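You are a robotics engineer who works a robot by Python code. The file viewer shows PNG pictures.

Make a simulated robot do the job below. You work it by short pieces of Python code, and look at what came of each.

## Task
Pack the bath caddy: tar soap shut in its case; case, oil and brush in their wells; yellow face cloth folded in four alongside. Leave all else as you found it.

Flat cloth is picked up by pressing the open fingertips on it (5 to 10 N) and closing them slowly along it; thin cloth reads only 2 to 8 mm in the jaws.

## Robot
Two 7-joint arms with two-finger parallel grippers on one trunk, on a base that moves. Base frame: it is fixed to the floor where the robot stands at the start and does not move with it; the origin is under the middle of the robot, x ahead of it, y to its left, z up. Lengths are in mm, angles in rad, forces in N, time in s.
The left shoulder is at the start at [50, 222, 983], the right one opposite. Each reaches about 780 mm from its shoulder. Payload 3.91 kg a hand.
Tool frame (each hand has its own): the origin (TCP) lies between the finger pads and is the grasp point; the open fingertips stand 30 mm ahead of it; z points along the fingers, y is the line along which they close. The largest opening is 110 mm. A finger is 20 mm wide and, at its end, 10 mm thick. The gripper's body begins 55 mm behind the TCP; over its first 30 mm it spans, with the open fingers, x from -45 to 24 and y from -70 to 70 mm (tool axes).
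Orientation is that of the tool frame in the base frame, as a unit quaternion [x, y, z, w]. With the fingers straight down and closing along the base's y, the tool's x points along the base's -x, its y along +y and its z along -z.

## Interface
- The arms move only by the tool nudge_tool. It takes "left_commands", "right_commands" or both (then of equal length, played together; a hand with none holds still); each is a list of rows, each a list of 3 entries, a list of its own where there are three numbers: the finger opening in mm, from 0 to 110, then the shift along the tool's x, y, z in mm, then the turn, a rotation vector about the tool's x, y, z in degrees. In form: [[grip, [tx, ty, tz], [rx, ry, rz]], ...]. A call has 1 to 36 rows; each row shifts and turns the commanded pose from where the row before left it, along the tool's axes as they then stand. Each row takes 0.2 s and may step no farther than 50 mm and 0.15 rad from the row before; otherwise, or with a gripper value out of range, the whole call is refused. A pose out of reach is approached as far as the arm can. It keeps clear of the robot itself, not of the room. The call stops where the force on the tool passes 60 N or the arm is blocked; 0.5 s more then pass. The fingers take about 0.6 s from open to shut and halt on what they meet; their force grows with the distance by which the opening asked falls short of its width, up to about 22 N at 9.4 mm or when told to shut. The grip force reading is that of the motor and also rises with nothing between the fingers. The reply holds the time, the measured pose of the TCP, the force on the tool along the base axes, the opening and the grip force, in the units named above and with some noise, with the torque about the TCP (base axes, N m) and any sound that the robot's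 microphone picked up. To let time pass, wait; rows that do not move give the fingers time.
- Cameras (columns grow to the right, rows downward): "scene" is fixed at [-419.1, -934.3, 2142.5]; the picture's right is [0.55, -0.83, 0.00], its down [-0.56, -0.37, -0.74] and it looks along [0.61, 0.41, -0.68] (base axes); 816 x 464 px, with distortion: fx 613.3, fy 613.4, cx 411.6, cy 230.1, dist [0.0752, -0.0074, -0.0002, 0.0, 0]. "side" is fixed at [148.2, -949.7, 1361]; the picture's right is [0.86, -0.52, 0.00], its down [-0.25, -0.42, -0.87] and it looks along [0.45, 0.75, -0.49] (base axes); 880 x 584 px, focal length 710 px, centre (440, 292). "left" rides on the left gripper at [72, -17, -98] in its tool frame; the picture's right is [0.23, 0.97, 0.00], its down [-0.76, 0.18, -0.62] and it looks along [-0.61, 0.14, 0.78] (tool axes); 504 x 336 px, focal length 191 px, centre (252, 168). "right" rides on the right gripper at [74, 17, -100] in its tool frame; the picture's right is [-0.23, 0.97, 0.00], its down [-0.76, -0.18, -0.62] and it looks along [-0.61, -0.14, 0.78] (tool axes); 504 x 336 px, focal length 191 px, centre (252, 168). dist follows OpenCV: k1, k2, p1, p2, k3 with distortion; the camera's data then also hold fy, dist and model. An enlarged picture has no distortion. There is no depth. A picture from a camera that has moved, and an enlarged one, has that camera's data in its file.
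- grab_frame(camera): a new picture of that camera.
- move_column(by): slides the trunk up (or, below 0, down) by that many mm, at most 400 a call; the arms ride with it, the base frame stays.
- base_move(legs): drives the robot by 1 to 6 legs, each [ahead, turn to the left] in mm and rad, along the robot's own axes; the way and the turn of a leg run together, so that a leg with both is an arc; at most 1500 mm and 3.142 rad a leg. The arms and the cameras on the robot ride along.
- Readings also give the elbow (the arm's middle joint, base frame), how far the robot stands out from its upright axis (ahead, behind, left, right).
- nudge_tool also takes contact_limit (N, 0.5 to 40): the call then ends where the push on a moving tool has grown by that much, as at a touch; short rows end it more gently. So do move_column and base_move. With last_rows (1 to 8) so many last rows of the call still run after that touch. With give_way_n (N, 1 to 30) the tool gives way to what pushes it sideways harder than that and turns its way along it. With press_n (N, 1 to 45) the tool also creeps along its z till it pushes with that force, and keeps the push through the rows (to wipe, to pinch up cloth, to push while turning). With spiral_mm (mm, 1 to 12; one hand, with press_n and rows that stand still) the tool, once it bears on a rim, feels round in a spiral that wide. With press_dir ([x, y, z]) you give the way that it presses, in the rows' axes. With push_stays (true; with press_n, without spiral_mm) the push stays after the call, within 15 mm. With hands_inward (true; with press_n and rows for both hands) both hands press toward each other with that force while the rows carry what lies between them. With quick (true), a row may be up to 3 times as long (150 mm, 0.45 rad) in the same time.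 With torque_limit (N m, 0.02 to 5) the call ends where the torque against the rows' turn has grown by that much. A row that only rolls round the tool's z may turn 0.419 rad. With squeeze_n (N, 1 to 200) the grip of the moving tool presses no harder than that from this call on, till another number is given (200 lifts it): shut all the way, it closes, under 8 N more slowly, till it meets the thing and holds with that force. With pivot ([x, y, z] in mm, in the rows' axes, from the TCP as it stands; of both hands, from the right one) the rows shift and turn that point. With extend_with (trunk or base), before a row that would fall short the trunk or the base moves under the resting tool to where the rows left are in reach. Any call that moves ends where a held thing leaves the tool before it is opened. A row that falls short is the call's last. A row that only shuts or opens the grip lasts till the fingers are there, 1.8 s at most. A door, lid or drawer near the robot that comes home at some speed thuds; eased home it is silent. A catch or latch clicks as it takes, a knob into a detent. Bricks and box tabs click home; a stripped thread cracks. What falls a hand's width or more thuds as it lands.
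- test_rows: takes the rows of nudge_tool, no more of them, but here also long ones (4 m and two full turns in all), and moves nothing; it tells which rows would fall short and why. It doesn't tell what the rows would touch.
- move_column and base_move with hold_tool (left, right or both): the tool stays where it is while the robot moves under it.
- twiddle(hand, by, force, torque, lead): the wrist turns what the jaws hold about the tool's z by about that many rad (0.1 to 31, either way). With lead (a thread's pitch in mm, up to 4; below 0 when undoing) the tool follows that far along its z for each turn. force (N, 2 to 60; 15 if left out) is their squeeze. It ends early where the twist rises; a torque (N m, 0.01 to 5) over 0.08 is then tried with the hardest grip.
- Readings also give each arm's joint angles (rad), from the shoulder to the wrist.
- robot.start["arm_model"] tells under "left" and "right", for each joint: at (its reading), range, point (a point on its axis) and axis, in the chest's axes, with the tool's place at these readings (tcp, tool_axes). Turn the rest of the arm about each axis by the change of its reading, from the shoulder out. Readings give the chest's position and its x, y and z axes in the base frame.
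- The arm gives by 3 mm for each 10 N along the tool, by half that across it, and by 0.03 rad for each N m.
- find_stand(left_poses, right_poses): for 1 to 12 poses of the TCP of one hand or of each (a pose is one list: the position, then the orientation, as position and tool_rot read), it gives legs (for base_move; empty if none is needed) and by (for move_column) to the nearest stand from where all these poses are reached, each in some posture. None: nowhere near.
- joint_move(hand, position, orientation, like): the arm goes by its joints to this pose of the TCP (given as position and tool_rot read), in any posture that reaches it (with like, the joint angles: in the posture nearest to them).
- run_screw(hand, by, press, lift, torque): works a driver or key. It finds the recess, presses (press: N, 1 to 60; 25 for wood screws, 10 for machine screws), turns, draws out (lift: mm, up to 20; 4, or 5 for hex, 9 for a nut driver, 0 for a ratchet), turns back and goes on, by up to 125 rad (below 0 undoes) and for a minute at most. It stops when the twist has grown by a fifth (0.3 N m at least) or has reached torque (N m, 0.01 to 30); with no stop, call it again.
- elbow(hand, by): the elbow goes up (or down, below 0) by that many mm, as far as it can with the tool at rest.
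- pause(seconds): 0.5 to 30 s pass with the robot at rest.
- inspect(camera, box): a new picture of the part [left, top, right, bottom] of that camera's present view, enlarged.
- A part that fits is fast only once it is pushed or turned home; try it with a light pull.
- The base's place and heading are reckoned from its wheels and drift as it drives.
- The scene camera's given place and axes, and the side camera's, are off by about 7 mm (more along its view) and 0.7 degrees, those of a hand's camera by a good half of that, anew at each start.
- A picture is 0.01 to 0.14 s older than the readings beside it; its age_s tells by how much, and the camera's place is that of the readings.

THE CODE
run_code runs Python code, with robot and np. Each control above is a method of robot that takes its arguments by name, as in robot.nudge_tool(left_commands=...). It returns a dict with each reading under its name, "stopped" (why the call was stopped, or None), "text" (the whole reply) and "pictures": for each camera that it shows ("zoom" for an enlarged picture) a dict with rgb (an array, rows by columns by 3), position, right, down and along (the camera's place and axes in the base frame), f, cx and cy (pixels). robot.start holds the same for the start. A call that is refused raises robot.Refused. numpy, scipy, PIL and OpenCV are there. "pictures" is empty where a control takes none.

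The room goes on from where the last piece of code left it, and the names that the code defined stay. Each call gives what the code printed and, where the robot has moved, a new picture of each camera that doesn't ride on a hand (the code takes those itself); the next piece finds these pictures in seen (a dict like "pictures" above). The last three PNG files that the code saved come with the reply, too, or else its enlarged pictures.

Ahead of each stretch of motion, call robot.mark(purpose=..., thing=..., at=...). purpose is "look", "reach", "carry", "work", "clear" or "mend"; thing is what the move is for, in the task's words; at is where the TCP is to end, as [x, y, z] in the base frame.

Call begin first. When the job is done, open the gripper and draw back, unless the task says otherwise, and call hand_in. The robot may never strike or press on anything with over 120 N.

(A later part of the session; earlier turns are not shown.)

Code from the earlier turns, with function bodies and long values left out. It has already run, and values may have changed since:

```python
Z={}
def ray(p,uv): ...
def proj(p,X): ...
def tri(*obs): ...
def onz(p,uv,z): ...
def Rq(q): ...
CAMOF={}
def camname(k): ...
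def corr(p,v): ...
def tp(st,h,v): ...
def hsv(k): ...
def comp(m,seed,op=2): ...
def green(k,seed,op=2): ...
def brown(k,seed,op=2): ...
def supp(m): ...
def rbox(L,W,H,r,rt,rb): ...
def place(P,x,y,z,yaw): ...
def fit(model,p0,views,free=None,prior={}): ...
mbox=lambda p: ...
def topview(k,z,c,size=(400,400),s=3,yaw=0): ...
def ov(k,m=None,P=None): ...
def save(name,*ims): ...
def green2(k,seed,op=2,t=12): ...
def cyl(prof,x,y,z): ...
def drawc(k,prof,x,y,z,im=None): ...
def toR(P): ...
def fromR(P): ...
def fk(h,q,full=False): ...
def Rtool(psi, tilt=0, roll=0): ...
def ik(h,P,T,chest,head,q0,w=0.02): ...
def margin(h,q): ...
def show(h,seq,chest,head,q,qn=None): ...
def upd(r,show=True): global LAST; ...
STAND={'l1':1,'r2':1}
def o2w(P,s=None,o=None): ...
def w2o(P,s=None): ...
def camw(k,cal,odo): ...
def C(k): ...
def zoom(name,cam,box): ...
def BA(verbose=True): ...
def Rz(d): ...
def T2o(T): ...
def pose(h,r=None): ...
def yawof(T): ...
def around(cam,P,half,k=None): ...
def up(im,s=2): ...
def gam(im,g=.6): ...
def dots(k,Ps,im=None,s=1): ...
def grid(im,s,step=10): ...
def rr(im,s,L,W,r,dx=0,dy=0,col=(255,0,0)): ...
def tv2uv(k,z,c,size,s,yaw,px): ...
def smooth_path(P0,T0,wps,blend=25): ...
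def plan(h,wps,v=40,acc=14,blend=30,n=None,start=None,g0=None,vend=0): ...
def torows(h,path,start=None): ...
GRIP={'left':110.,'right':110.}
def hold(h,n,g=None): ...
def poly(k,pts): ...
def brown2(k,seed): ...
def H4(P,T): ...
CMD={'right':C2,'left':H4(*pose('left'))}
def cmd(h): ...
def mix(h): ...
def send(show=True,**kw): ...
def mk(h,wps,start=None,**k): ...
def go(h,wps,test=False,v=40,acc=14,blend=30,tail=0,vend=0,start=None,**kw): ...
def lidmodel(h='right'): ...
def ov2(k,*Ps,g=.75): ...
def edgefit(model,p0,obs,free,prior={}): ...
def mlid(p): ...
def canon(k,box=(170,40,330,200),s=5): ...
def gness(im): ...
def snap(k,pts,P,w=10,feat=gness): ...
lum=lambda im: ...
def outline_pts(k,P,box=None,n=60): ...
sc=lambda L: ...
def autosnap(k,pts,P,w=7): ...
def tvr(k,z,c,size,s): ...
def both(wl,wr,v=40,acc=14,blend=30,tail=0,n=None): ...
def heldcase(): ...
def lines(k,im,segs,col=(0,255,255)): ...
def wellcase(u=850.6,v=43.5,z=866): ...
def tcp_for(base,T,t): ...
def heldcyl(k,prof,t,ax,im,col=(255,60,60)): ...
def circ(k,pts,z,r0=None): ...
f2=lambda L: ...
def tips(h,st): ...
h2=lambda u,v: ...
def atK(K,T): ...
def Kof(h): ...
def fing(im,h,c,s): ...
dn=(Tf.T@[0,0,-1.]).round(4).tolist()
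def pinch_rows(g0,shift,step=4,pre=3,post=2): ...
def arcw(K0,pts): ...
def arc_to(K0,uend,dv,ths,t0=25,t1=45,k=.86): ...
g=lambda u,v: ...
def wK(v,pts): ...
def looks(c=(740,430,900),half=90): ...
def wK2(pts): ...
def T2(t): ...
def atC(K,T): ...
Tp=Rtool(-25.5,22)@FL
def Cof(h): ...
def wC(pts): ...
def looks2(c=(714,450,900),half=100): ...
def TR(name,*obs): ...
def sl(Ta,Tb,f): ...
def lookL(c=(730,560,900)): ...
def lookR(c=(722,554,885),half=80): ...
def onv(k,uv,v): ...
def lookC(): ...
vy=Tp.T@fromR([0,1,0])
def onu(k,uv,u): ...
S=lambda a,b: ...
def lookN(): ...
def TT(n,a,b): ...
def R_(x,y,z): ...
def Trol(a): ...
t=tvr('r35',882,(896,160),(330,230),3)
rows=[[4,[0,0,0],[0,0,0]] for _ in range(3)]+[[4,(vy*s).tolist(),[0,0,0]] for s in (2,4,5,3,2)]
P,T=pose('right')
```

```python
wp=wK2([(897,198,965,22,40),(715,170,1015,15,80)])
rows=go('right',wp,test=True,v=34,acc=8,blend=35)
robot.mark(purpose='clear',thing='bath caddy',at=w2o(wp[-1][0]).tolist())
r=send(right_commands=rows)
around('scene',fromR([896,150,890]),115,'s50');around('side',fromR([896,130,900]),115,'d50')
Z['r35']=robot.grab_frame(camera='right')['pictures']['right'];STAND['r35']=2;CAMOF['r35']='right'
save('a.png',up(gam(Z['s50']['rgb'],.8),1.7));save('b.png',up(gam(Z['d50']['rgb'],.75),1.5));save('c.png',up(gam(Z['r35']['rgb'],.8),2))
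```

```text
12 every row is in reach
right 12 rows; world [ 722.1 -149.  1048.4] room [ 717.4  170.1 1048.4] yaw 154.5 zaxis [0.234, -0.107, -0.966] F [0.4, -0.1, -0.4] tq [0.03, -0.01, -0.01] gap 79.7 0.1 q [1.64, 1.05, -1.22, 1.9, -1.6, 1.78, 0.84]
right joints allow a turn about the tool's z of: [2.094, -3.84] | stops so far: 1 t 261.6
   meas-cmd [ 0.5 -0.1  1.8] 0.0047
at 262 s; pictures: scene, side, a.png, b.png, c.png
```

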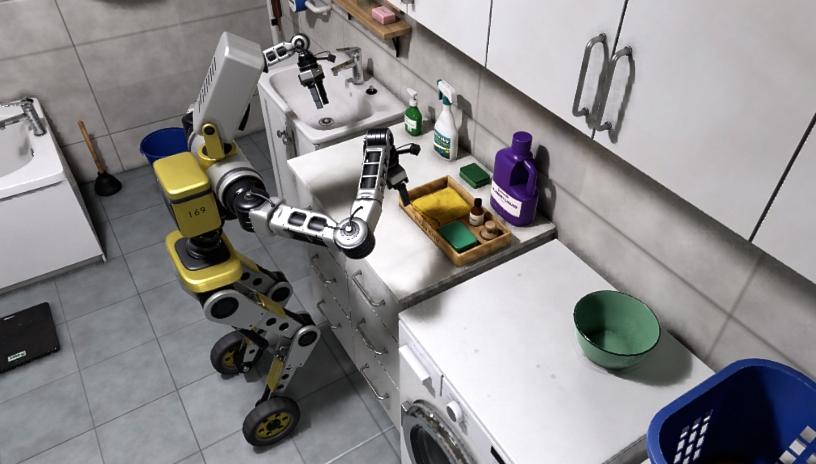

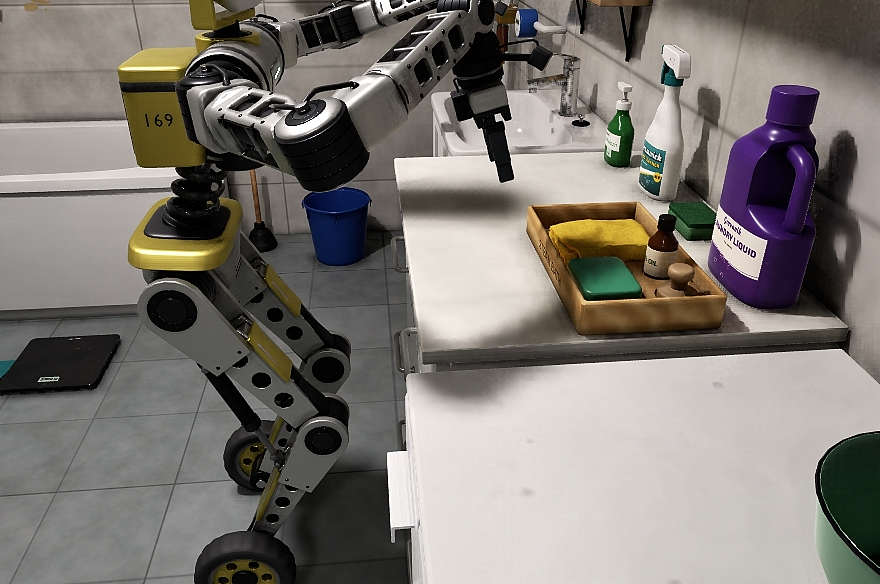

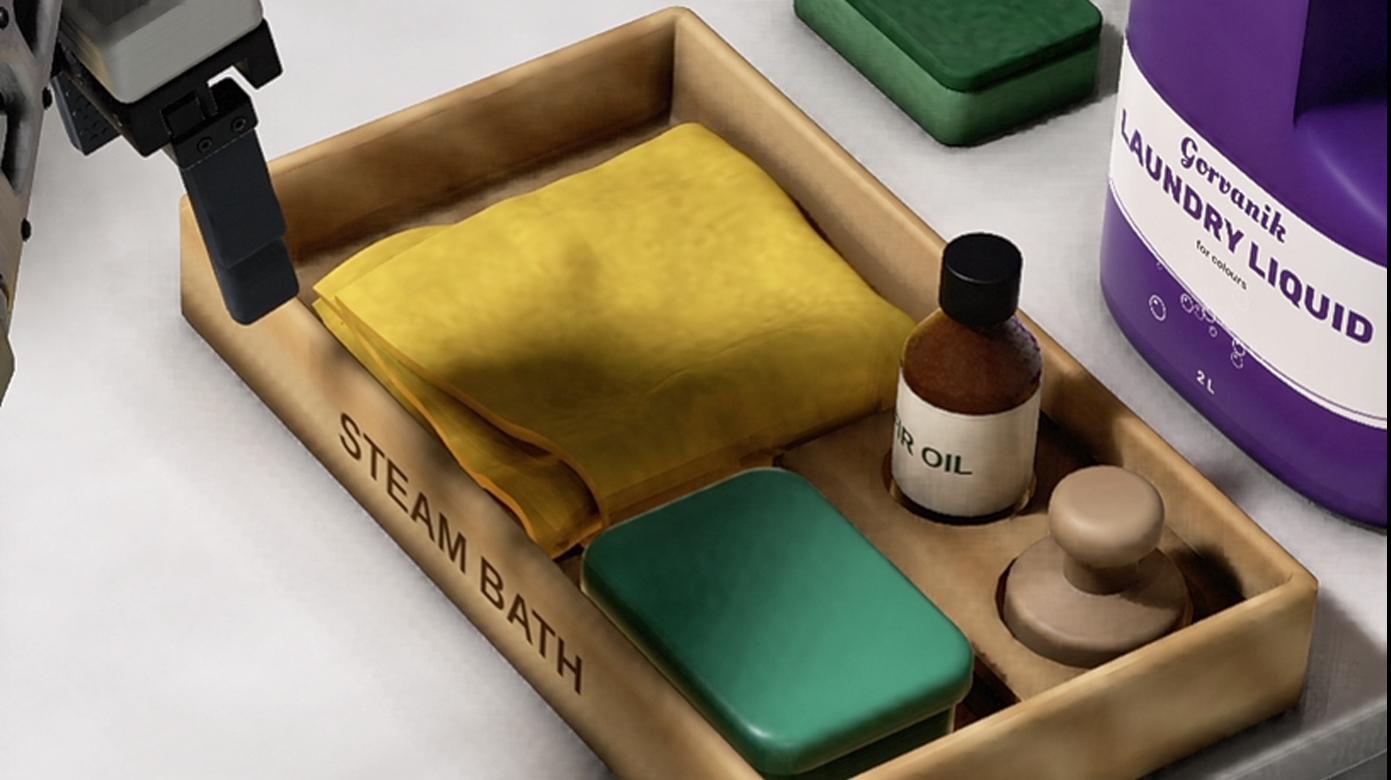

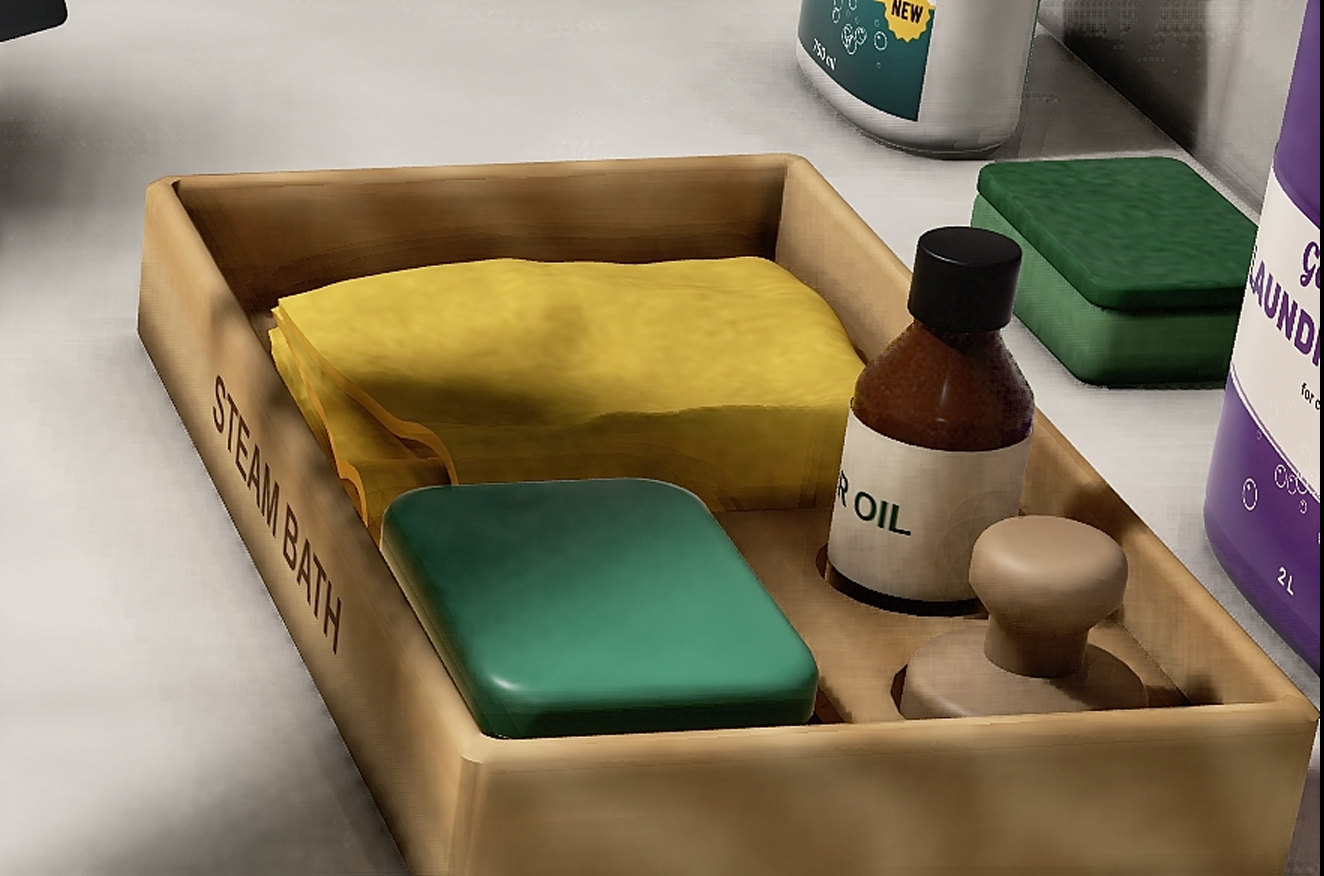

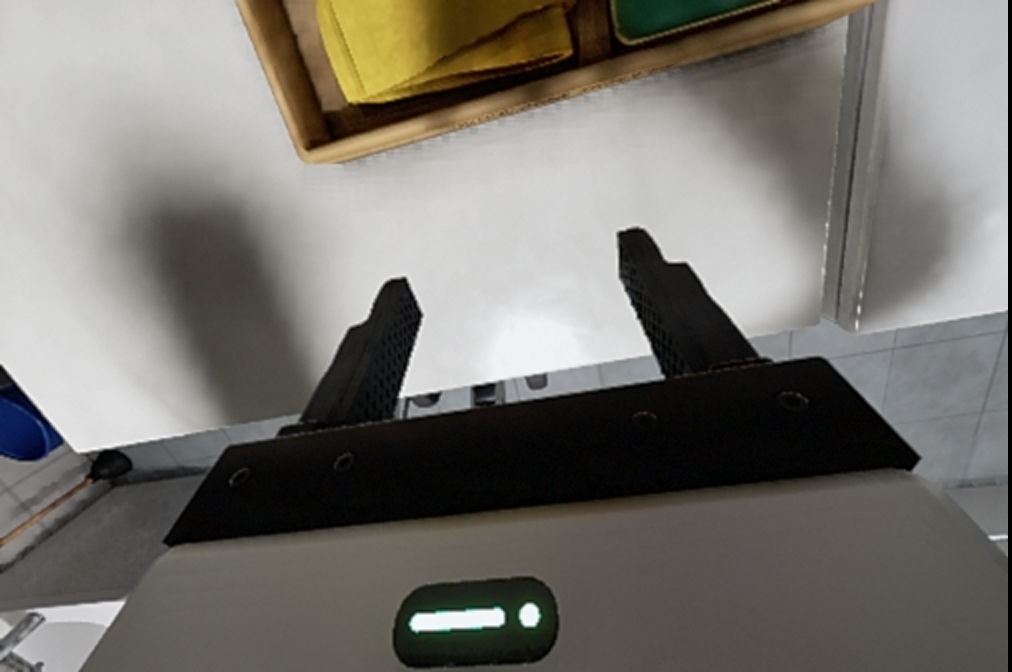

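```python
wp=wK2([(825,405,975,15,80)])
rows=go('right',wp,test=True,v=38,acc=10)
robot.mark(purpose='look',thing='loose edges of the folded yellow face cloth',at=w2o(wp[-1][0]).tolist())
r=send(right_commands=rows)
Z['r35']=robot.grab_frame(camera='right')['pictures']['right'];STAND['r35']=2;CAMOF['r35']='right'
print(toR(C('r35')['position']))
around('right',fromR([900,255,880]),55,'r51')
save('a.png',up(gam(Z['r35']['rgb'],.8),2));save('b.png',up(gam(Z['r51']['rgb'],.7),2.6))
```

```text
11 every row is in reach
right 11 rows; world [ 923.3   17.5 1007.7] room [ 829.4  406.  1007.7] yaw 154.4 zaxis [0.23, -0.108, -0.967] F [0.1, 0.6, 0.5] tq [-0.03, 0.04, 0.01] gap 79.7 0.2 q [1.61, 0.23, -1.36, 1.25, -1.82, 1.65, 1.0]
right joints allow a turn about the tool's z of: [2.094, -4.014] | stops so far: 1 t 264.1
   meas-cmd [ 2.7 -0.1  1.1] 0.0057
[ 874.3  389.9 1124.2]
at 264 s; pictures: scene, side, a.png, b.png
```

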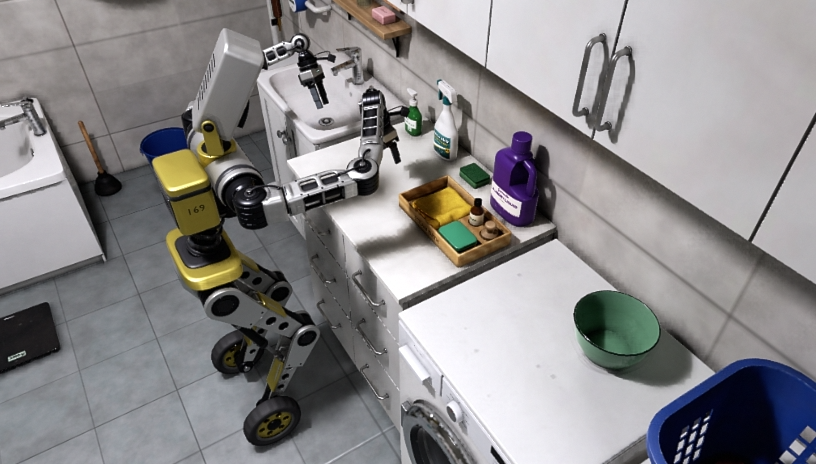

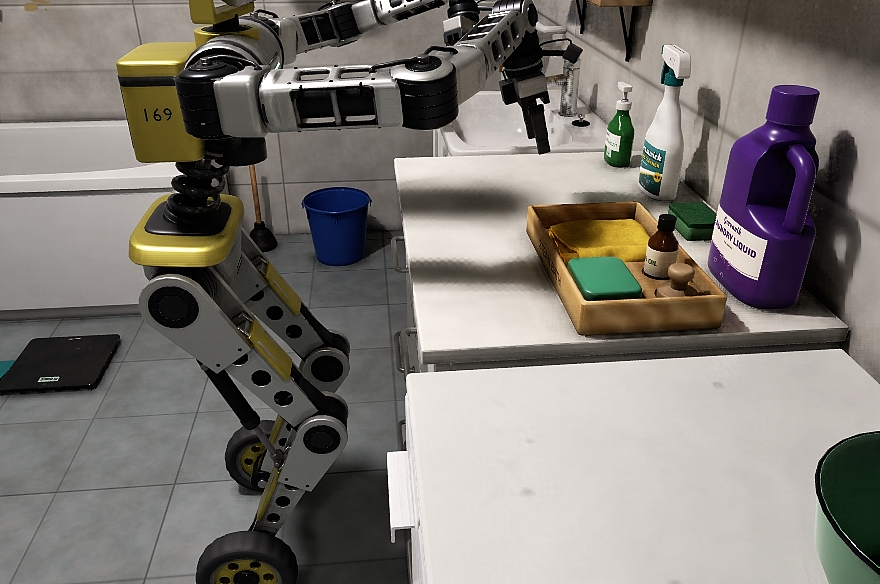

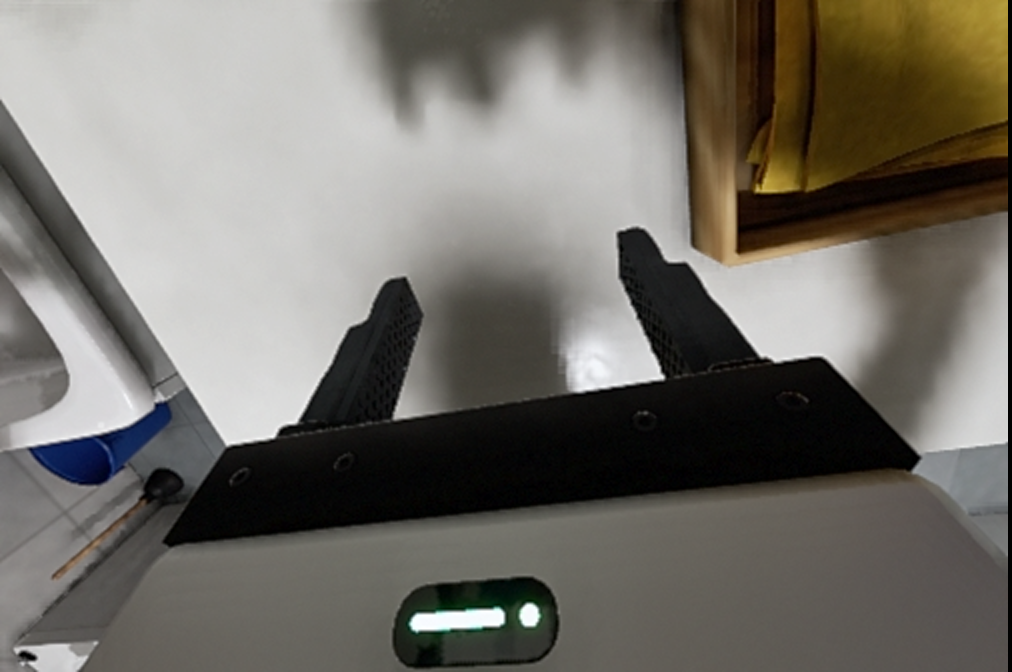

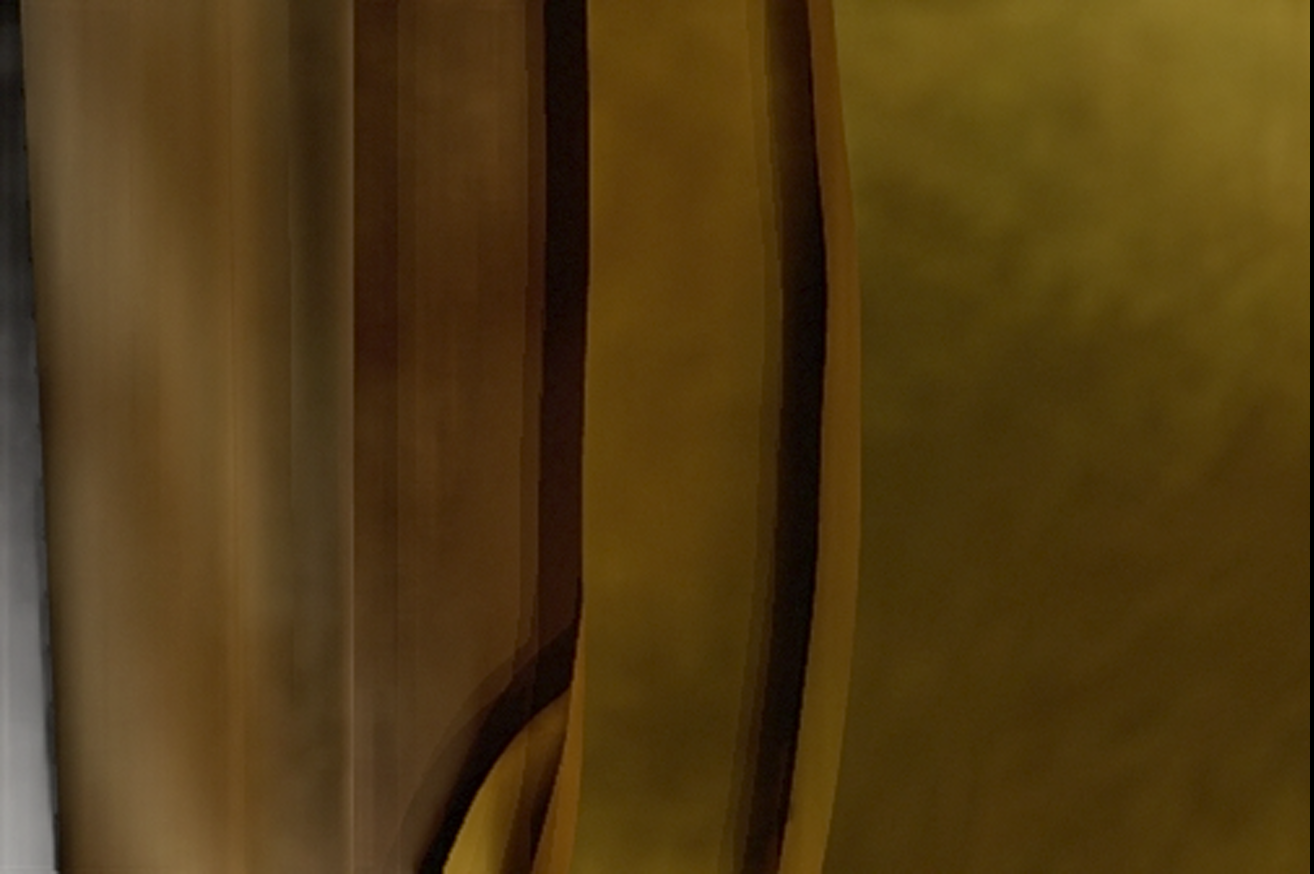

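```python
zoom('r52','right',[330,0,504,116]);zoom('r53','right',[345,40,435,100])
save('a.png',up(gam(Z['r52']['rgb'],.55),2.8));save('b.png',up(gam(Z['r53']['rgb'],.55),2.6))
for n,(x,y),zs in (('L1 corner',(747,161),(866,870)),('L1 edge in',(772,120),(868,874)),('L2/3 corner',(755,193),(873,880)),('L3 edge',(775,100),(868,880,890)),('L3 edge top',(776,5),(868,880,890)),('L4 edge',(816,60),(890,897)),('L4 corner',(805,190),(886,))):
    print(n,[toR(onz(C('r35'),(x/2,y/2),z)).round(0) for z in zs])
```

```text
L1 corner [array([847., 267., 866.]), array([848., 268., 870.])]
L1 edge in [array([866., 255., 868.]), array([866., 258., 874.])]
L2/3 corner [array([829., 265., 873.]), array([831., 269., 880.])]
L3 edge [array([876., 253., 868.]), array([876., 260., 880.]), array([876., 265., 890.])]
L3 edge top [array([919., 255., 868.]), array([917., 261., 880.]), array([915., 266., 890.])]
L4 edge [array([888., 247., 890.]), array([888., 251., 897.])]
L4 corner [array([827., 246., 886.])]
at 264 s; pictures: a.png, b.png
```

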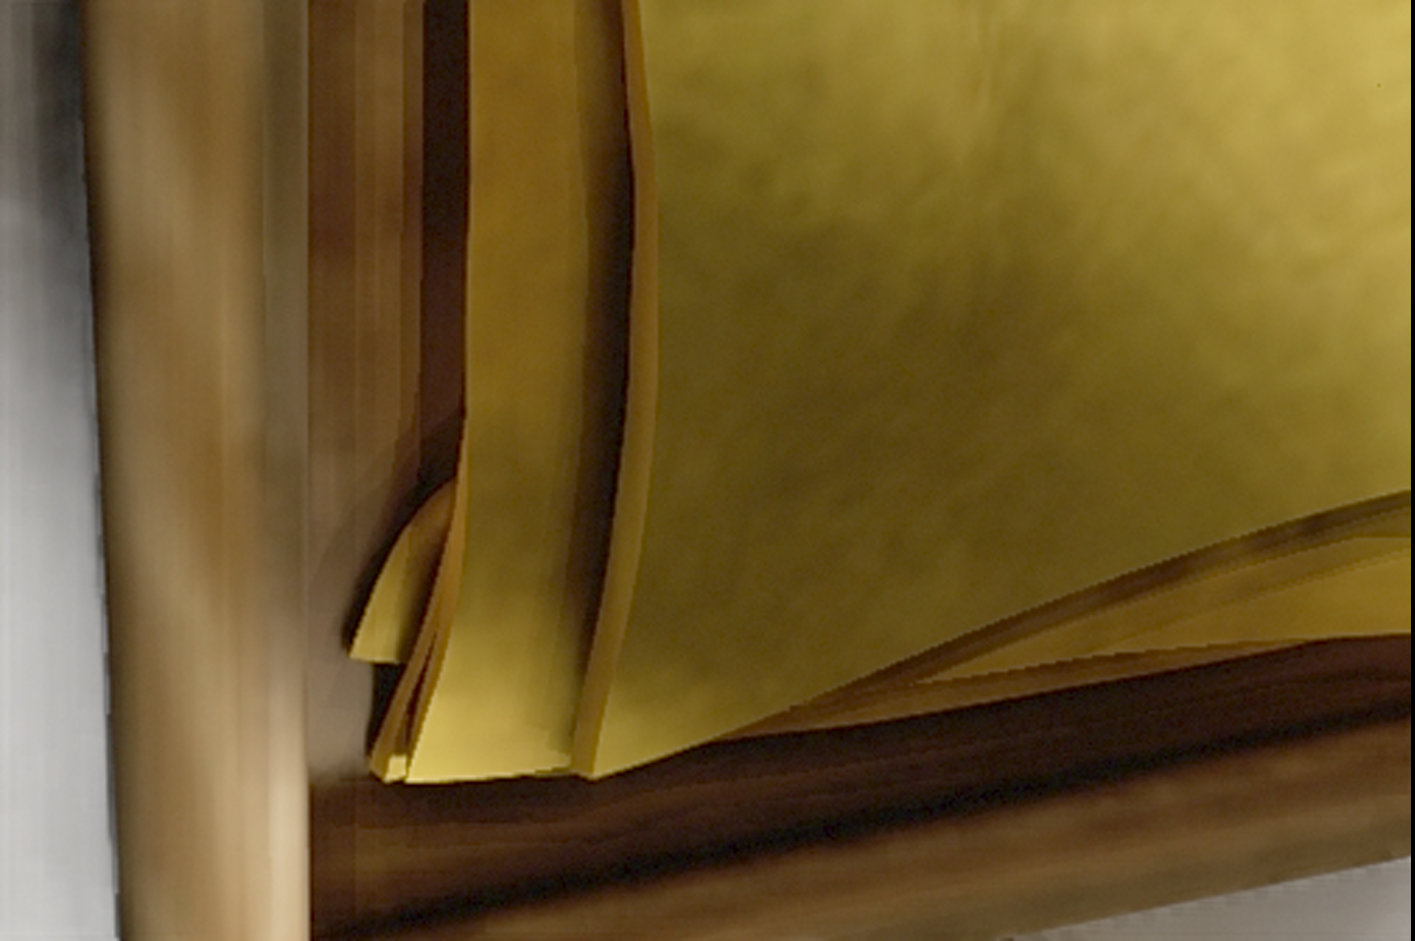

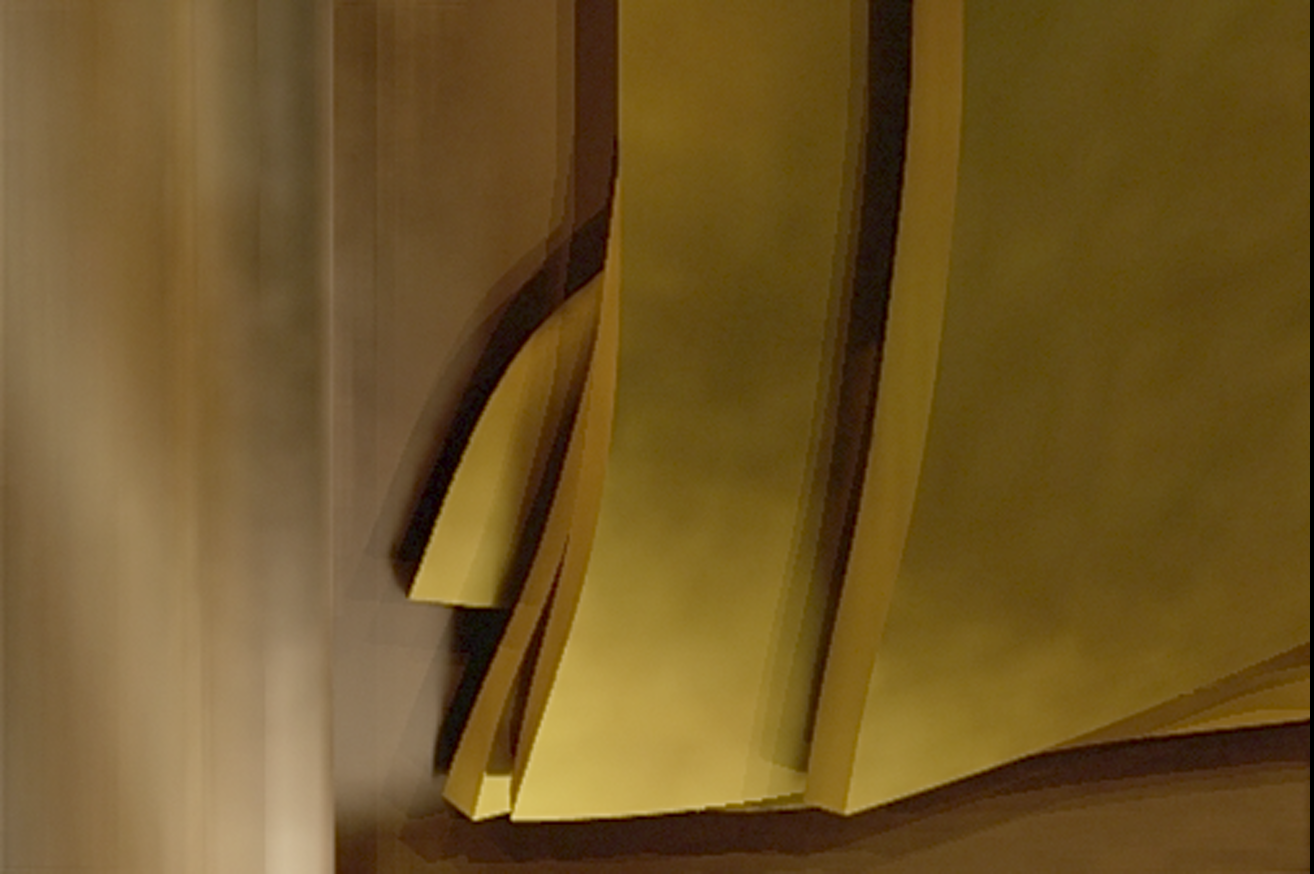

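```python
a=robot.start['pictures'];now={c:robot.grab_frame(camera=c)['pictures'][c] for c in ('scene','side')}
save('a.png',a['scene']['rgb'],now['scene']['rgb']);save('b.png',a['side']['rgb'],now['side']['rgb'])
around('scene',fromR([896,130,890]),120,'s50');save('c.png',up(gam(Z['s50']['rgb'],.8),1.6))
print(GRIP,Kof('right'),Cof('left'))
```

```text
{'left': 60.0, 'right': 80.0} [827.4 406.1 976.1] [ 760.3  749.5 1008.4]
at 264 s; pictures: a.png, b.png, c.png
```

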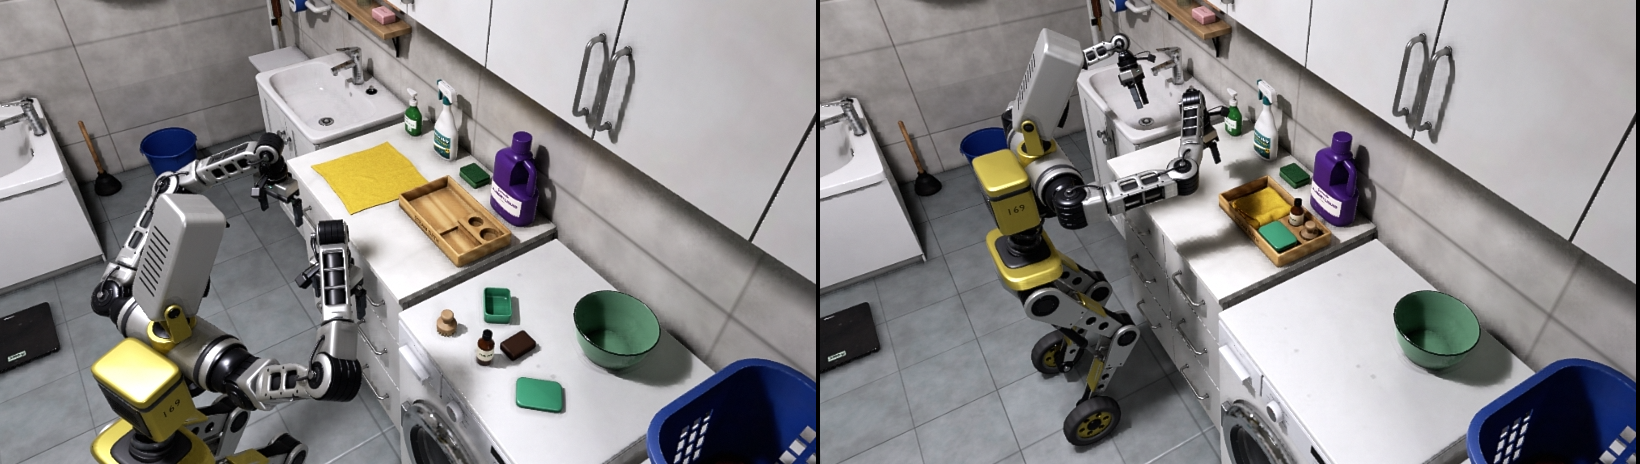

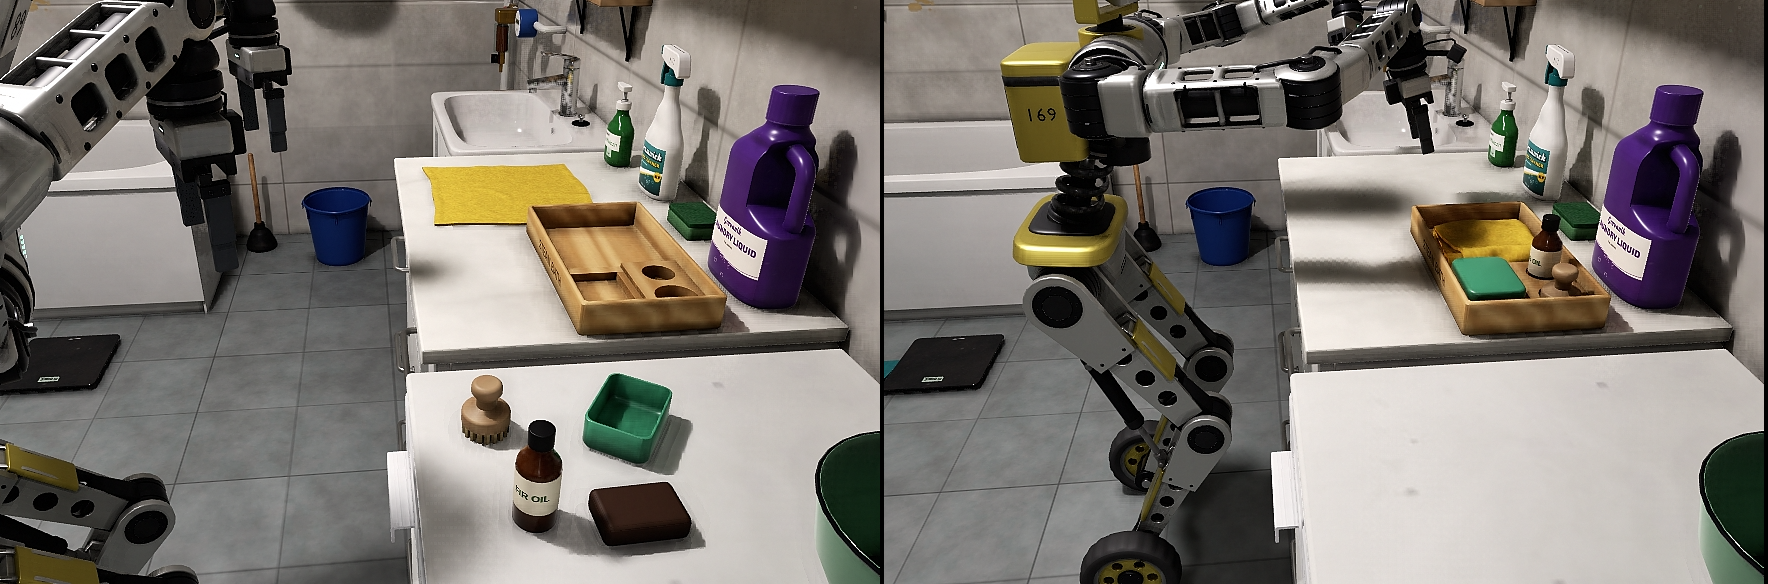

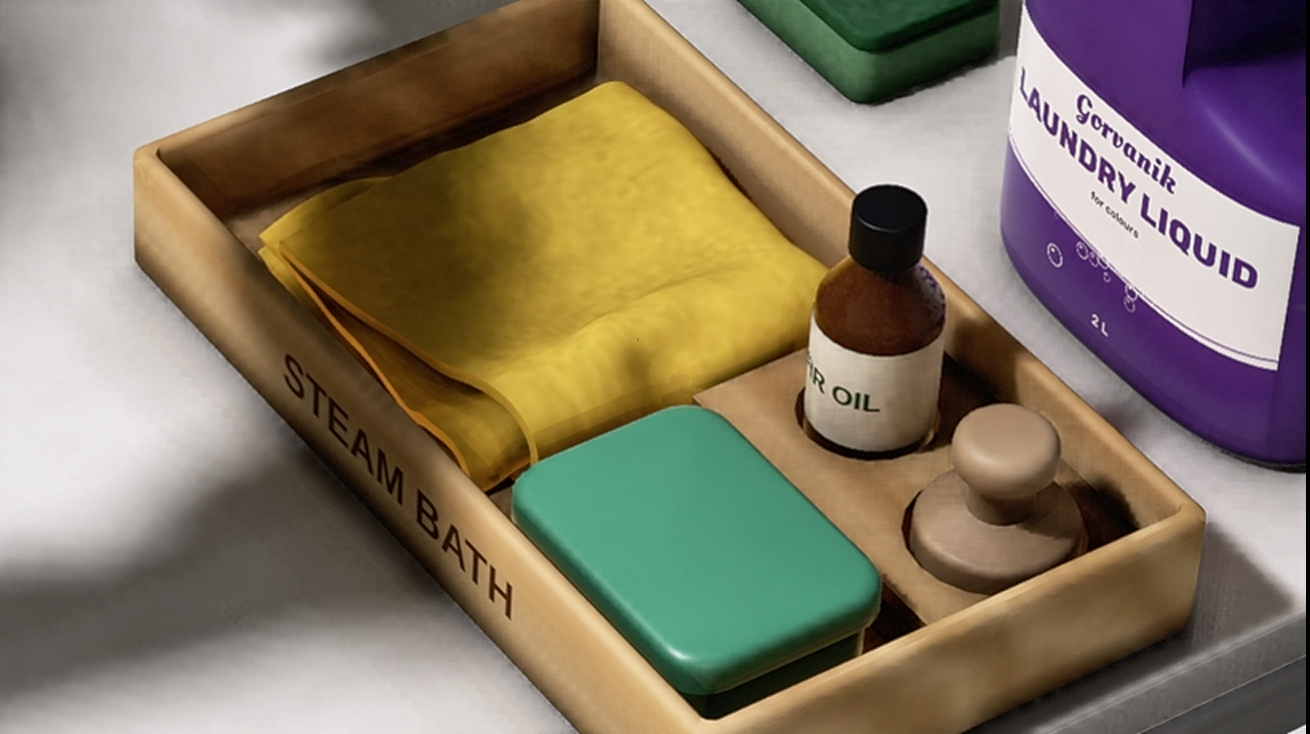

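Request:
hand_in()

```text
Handed in.
```

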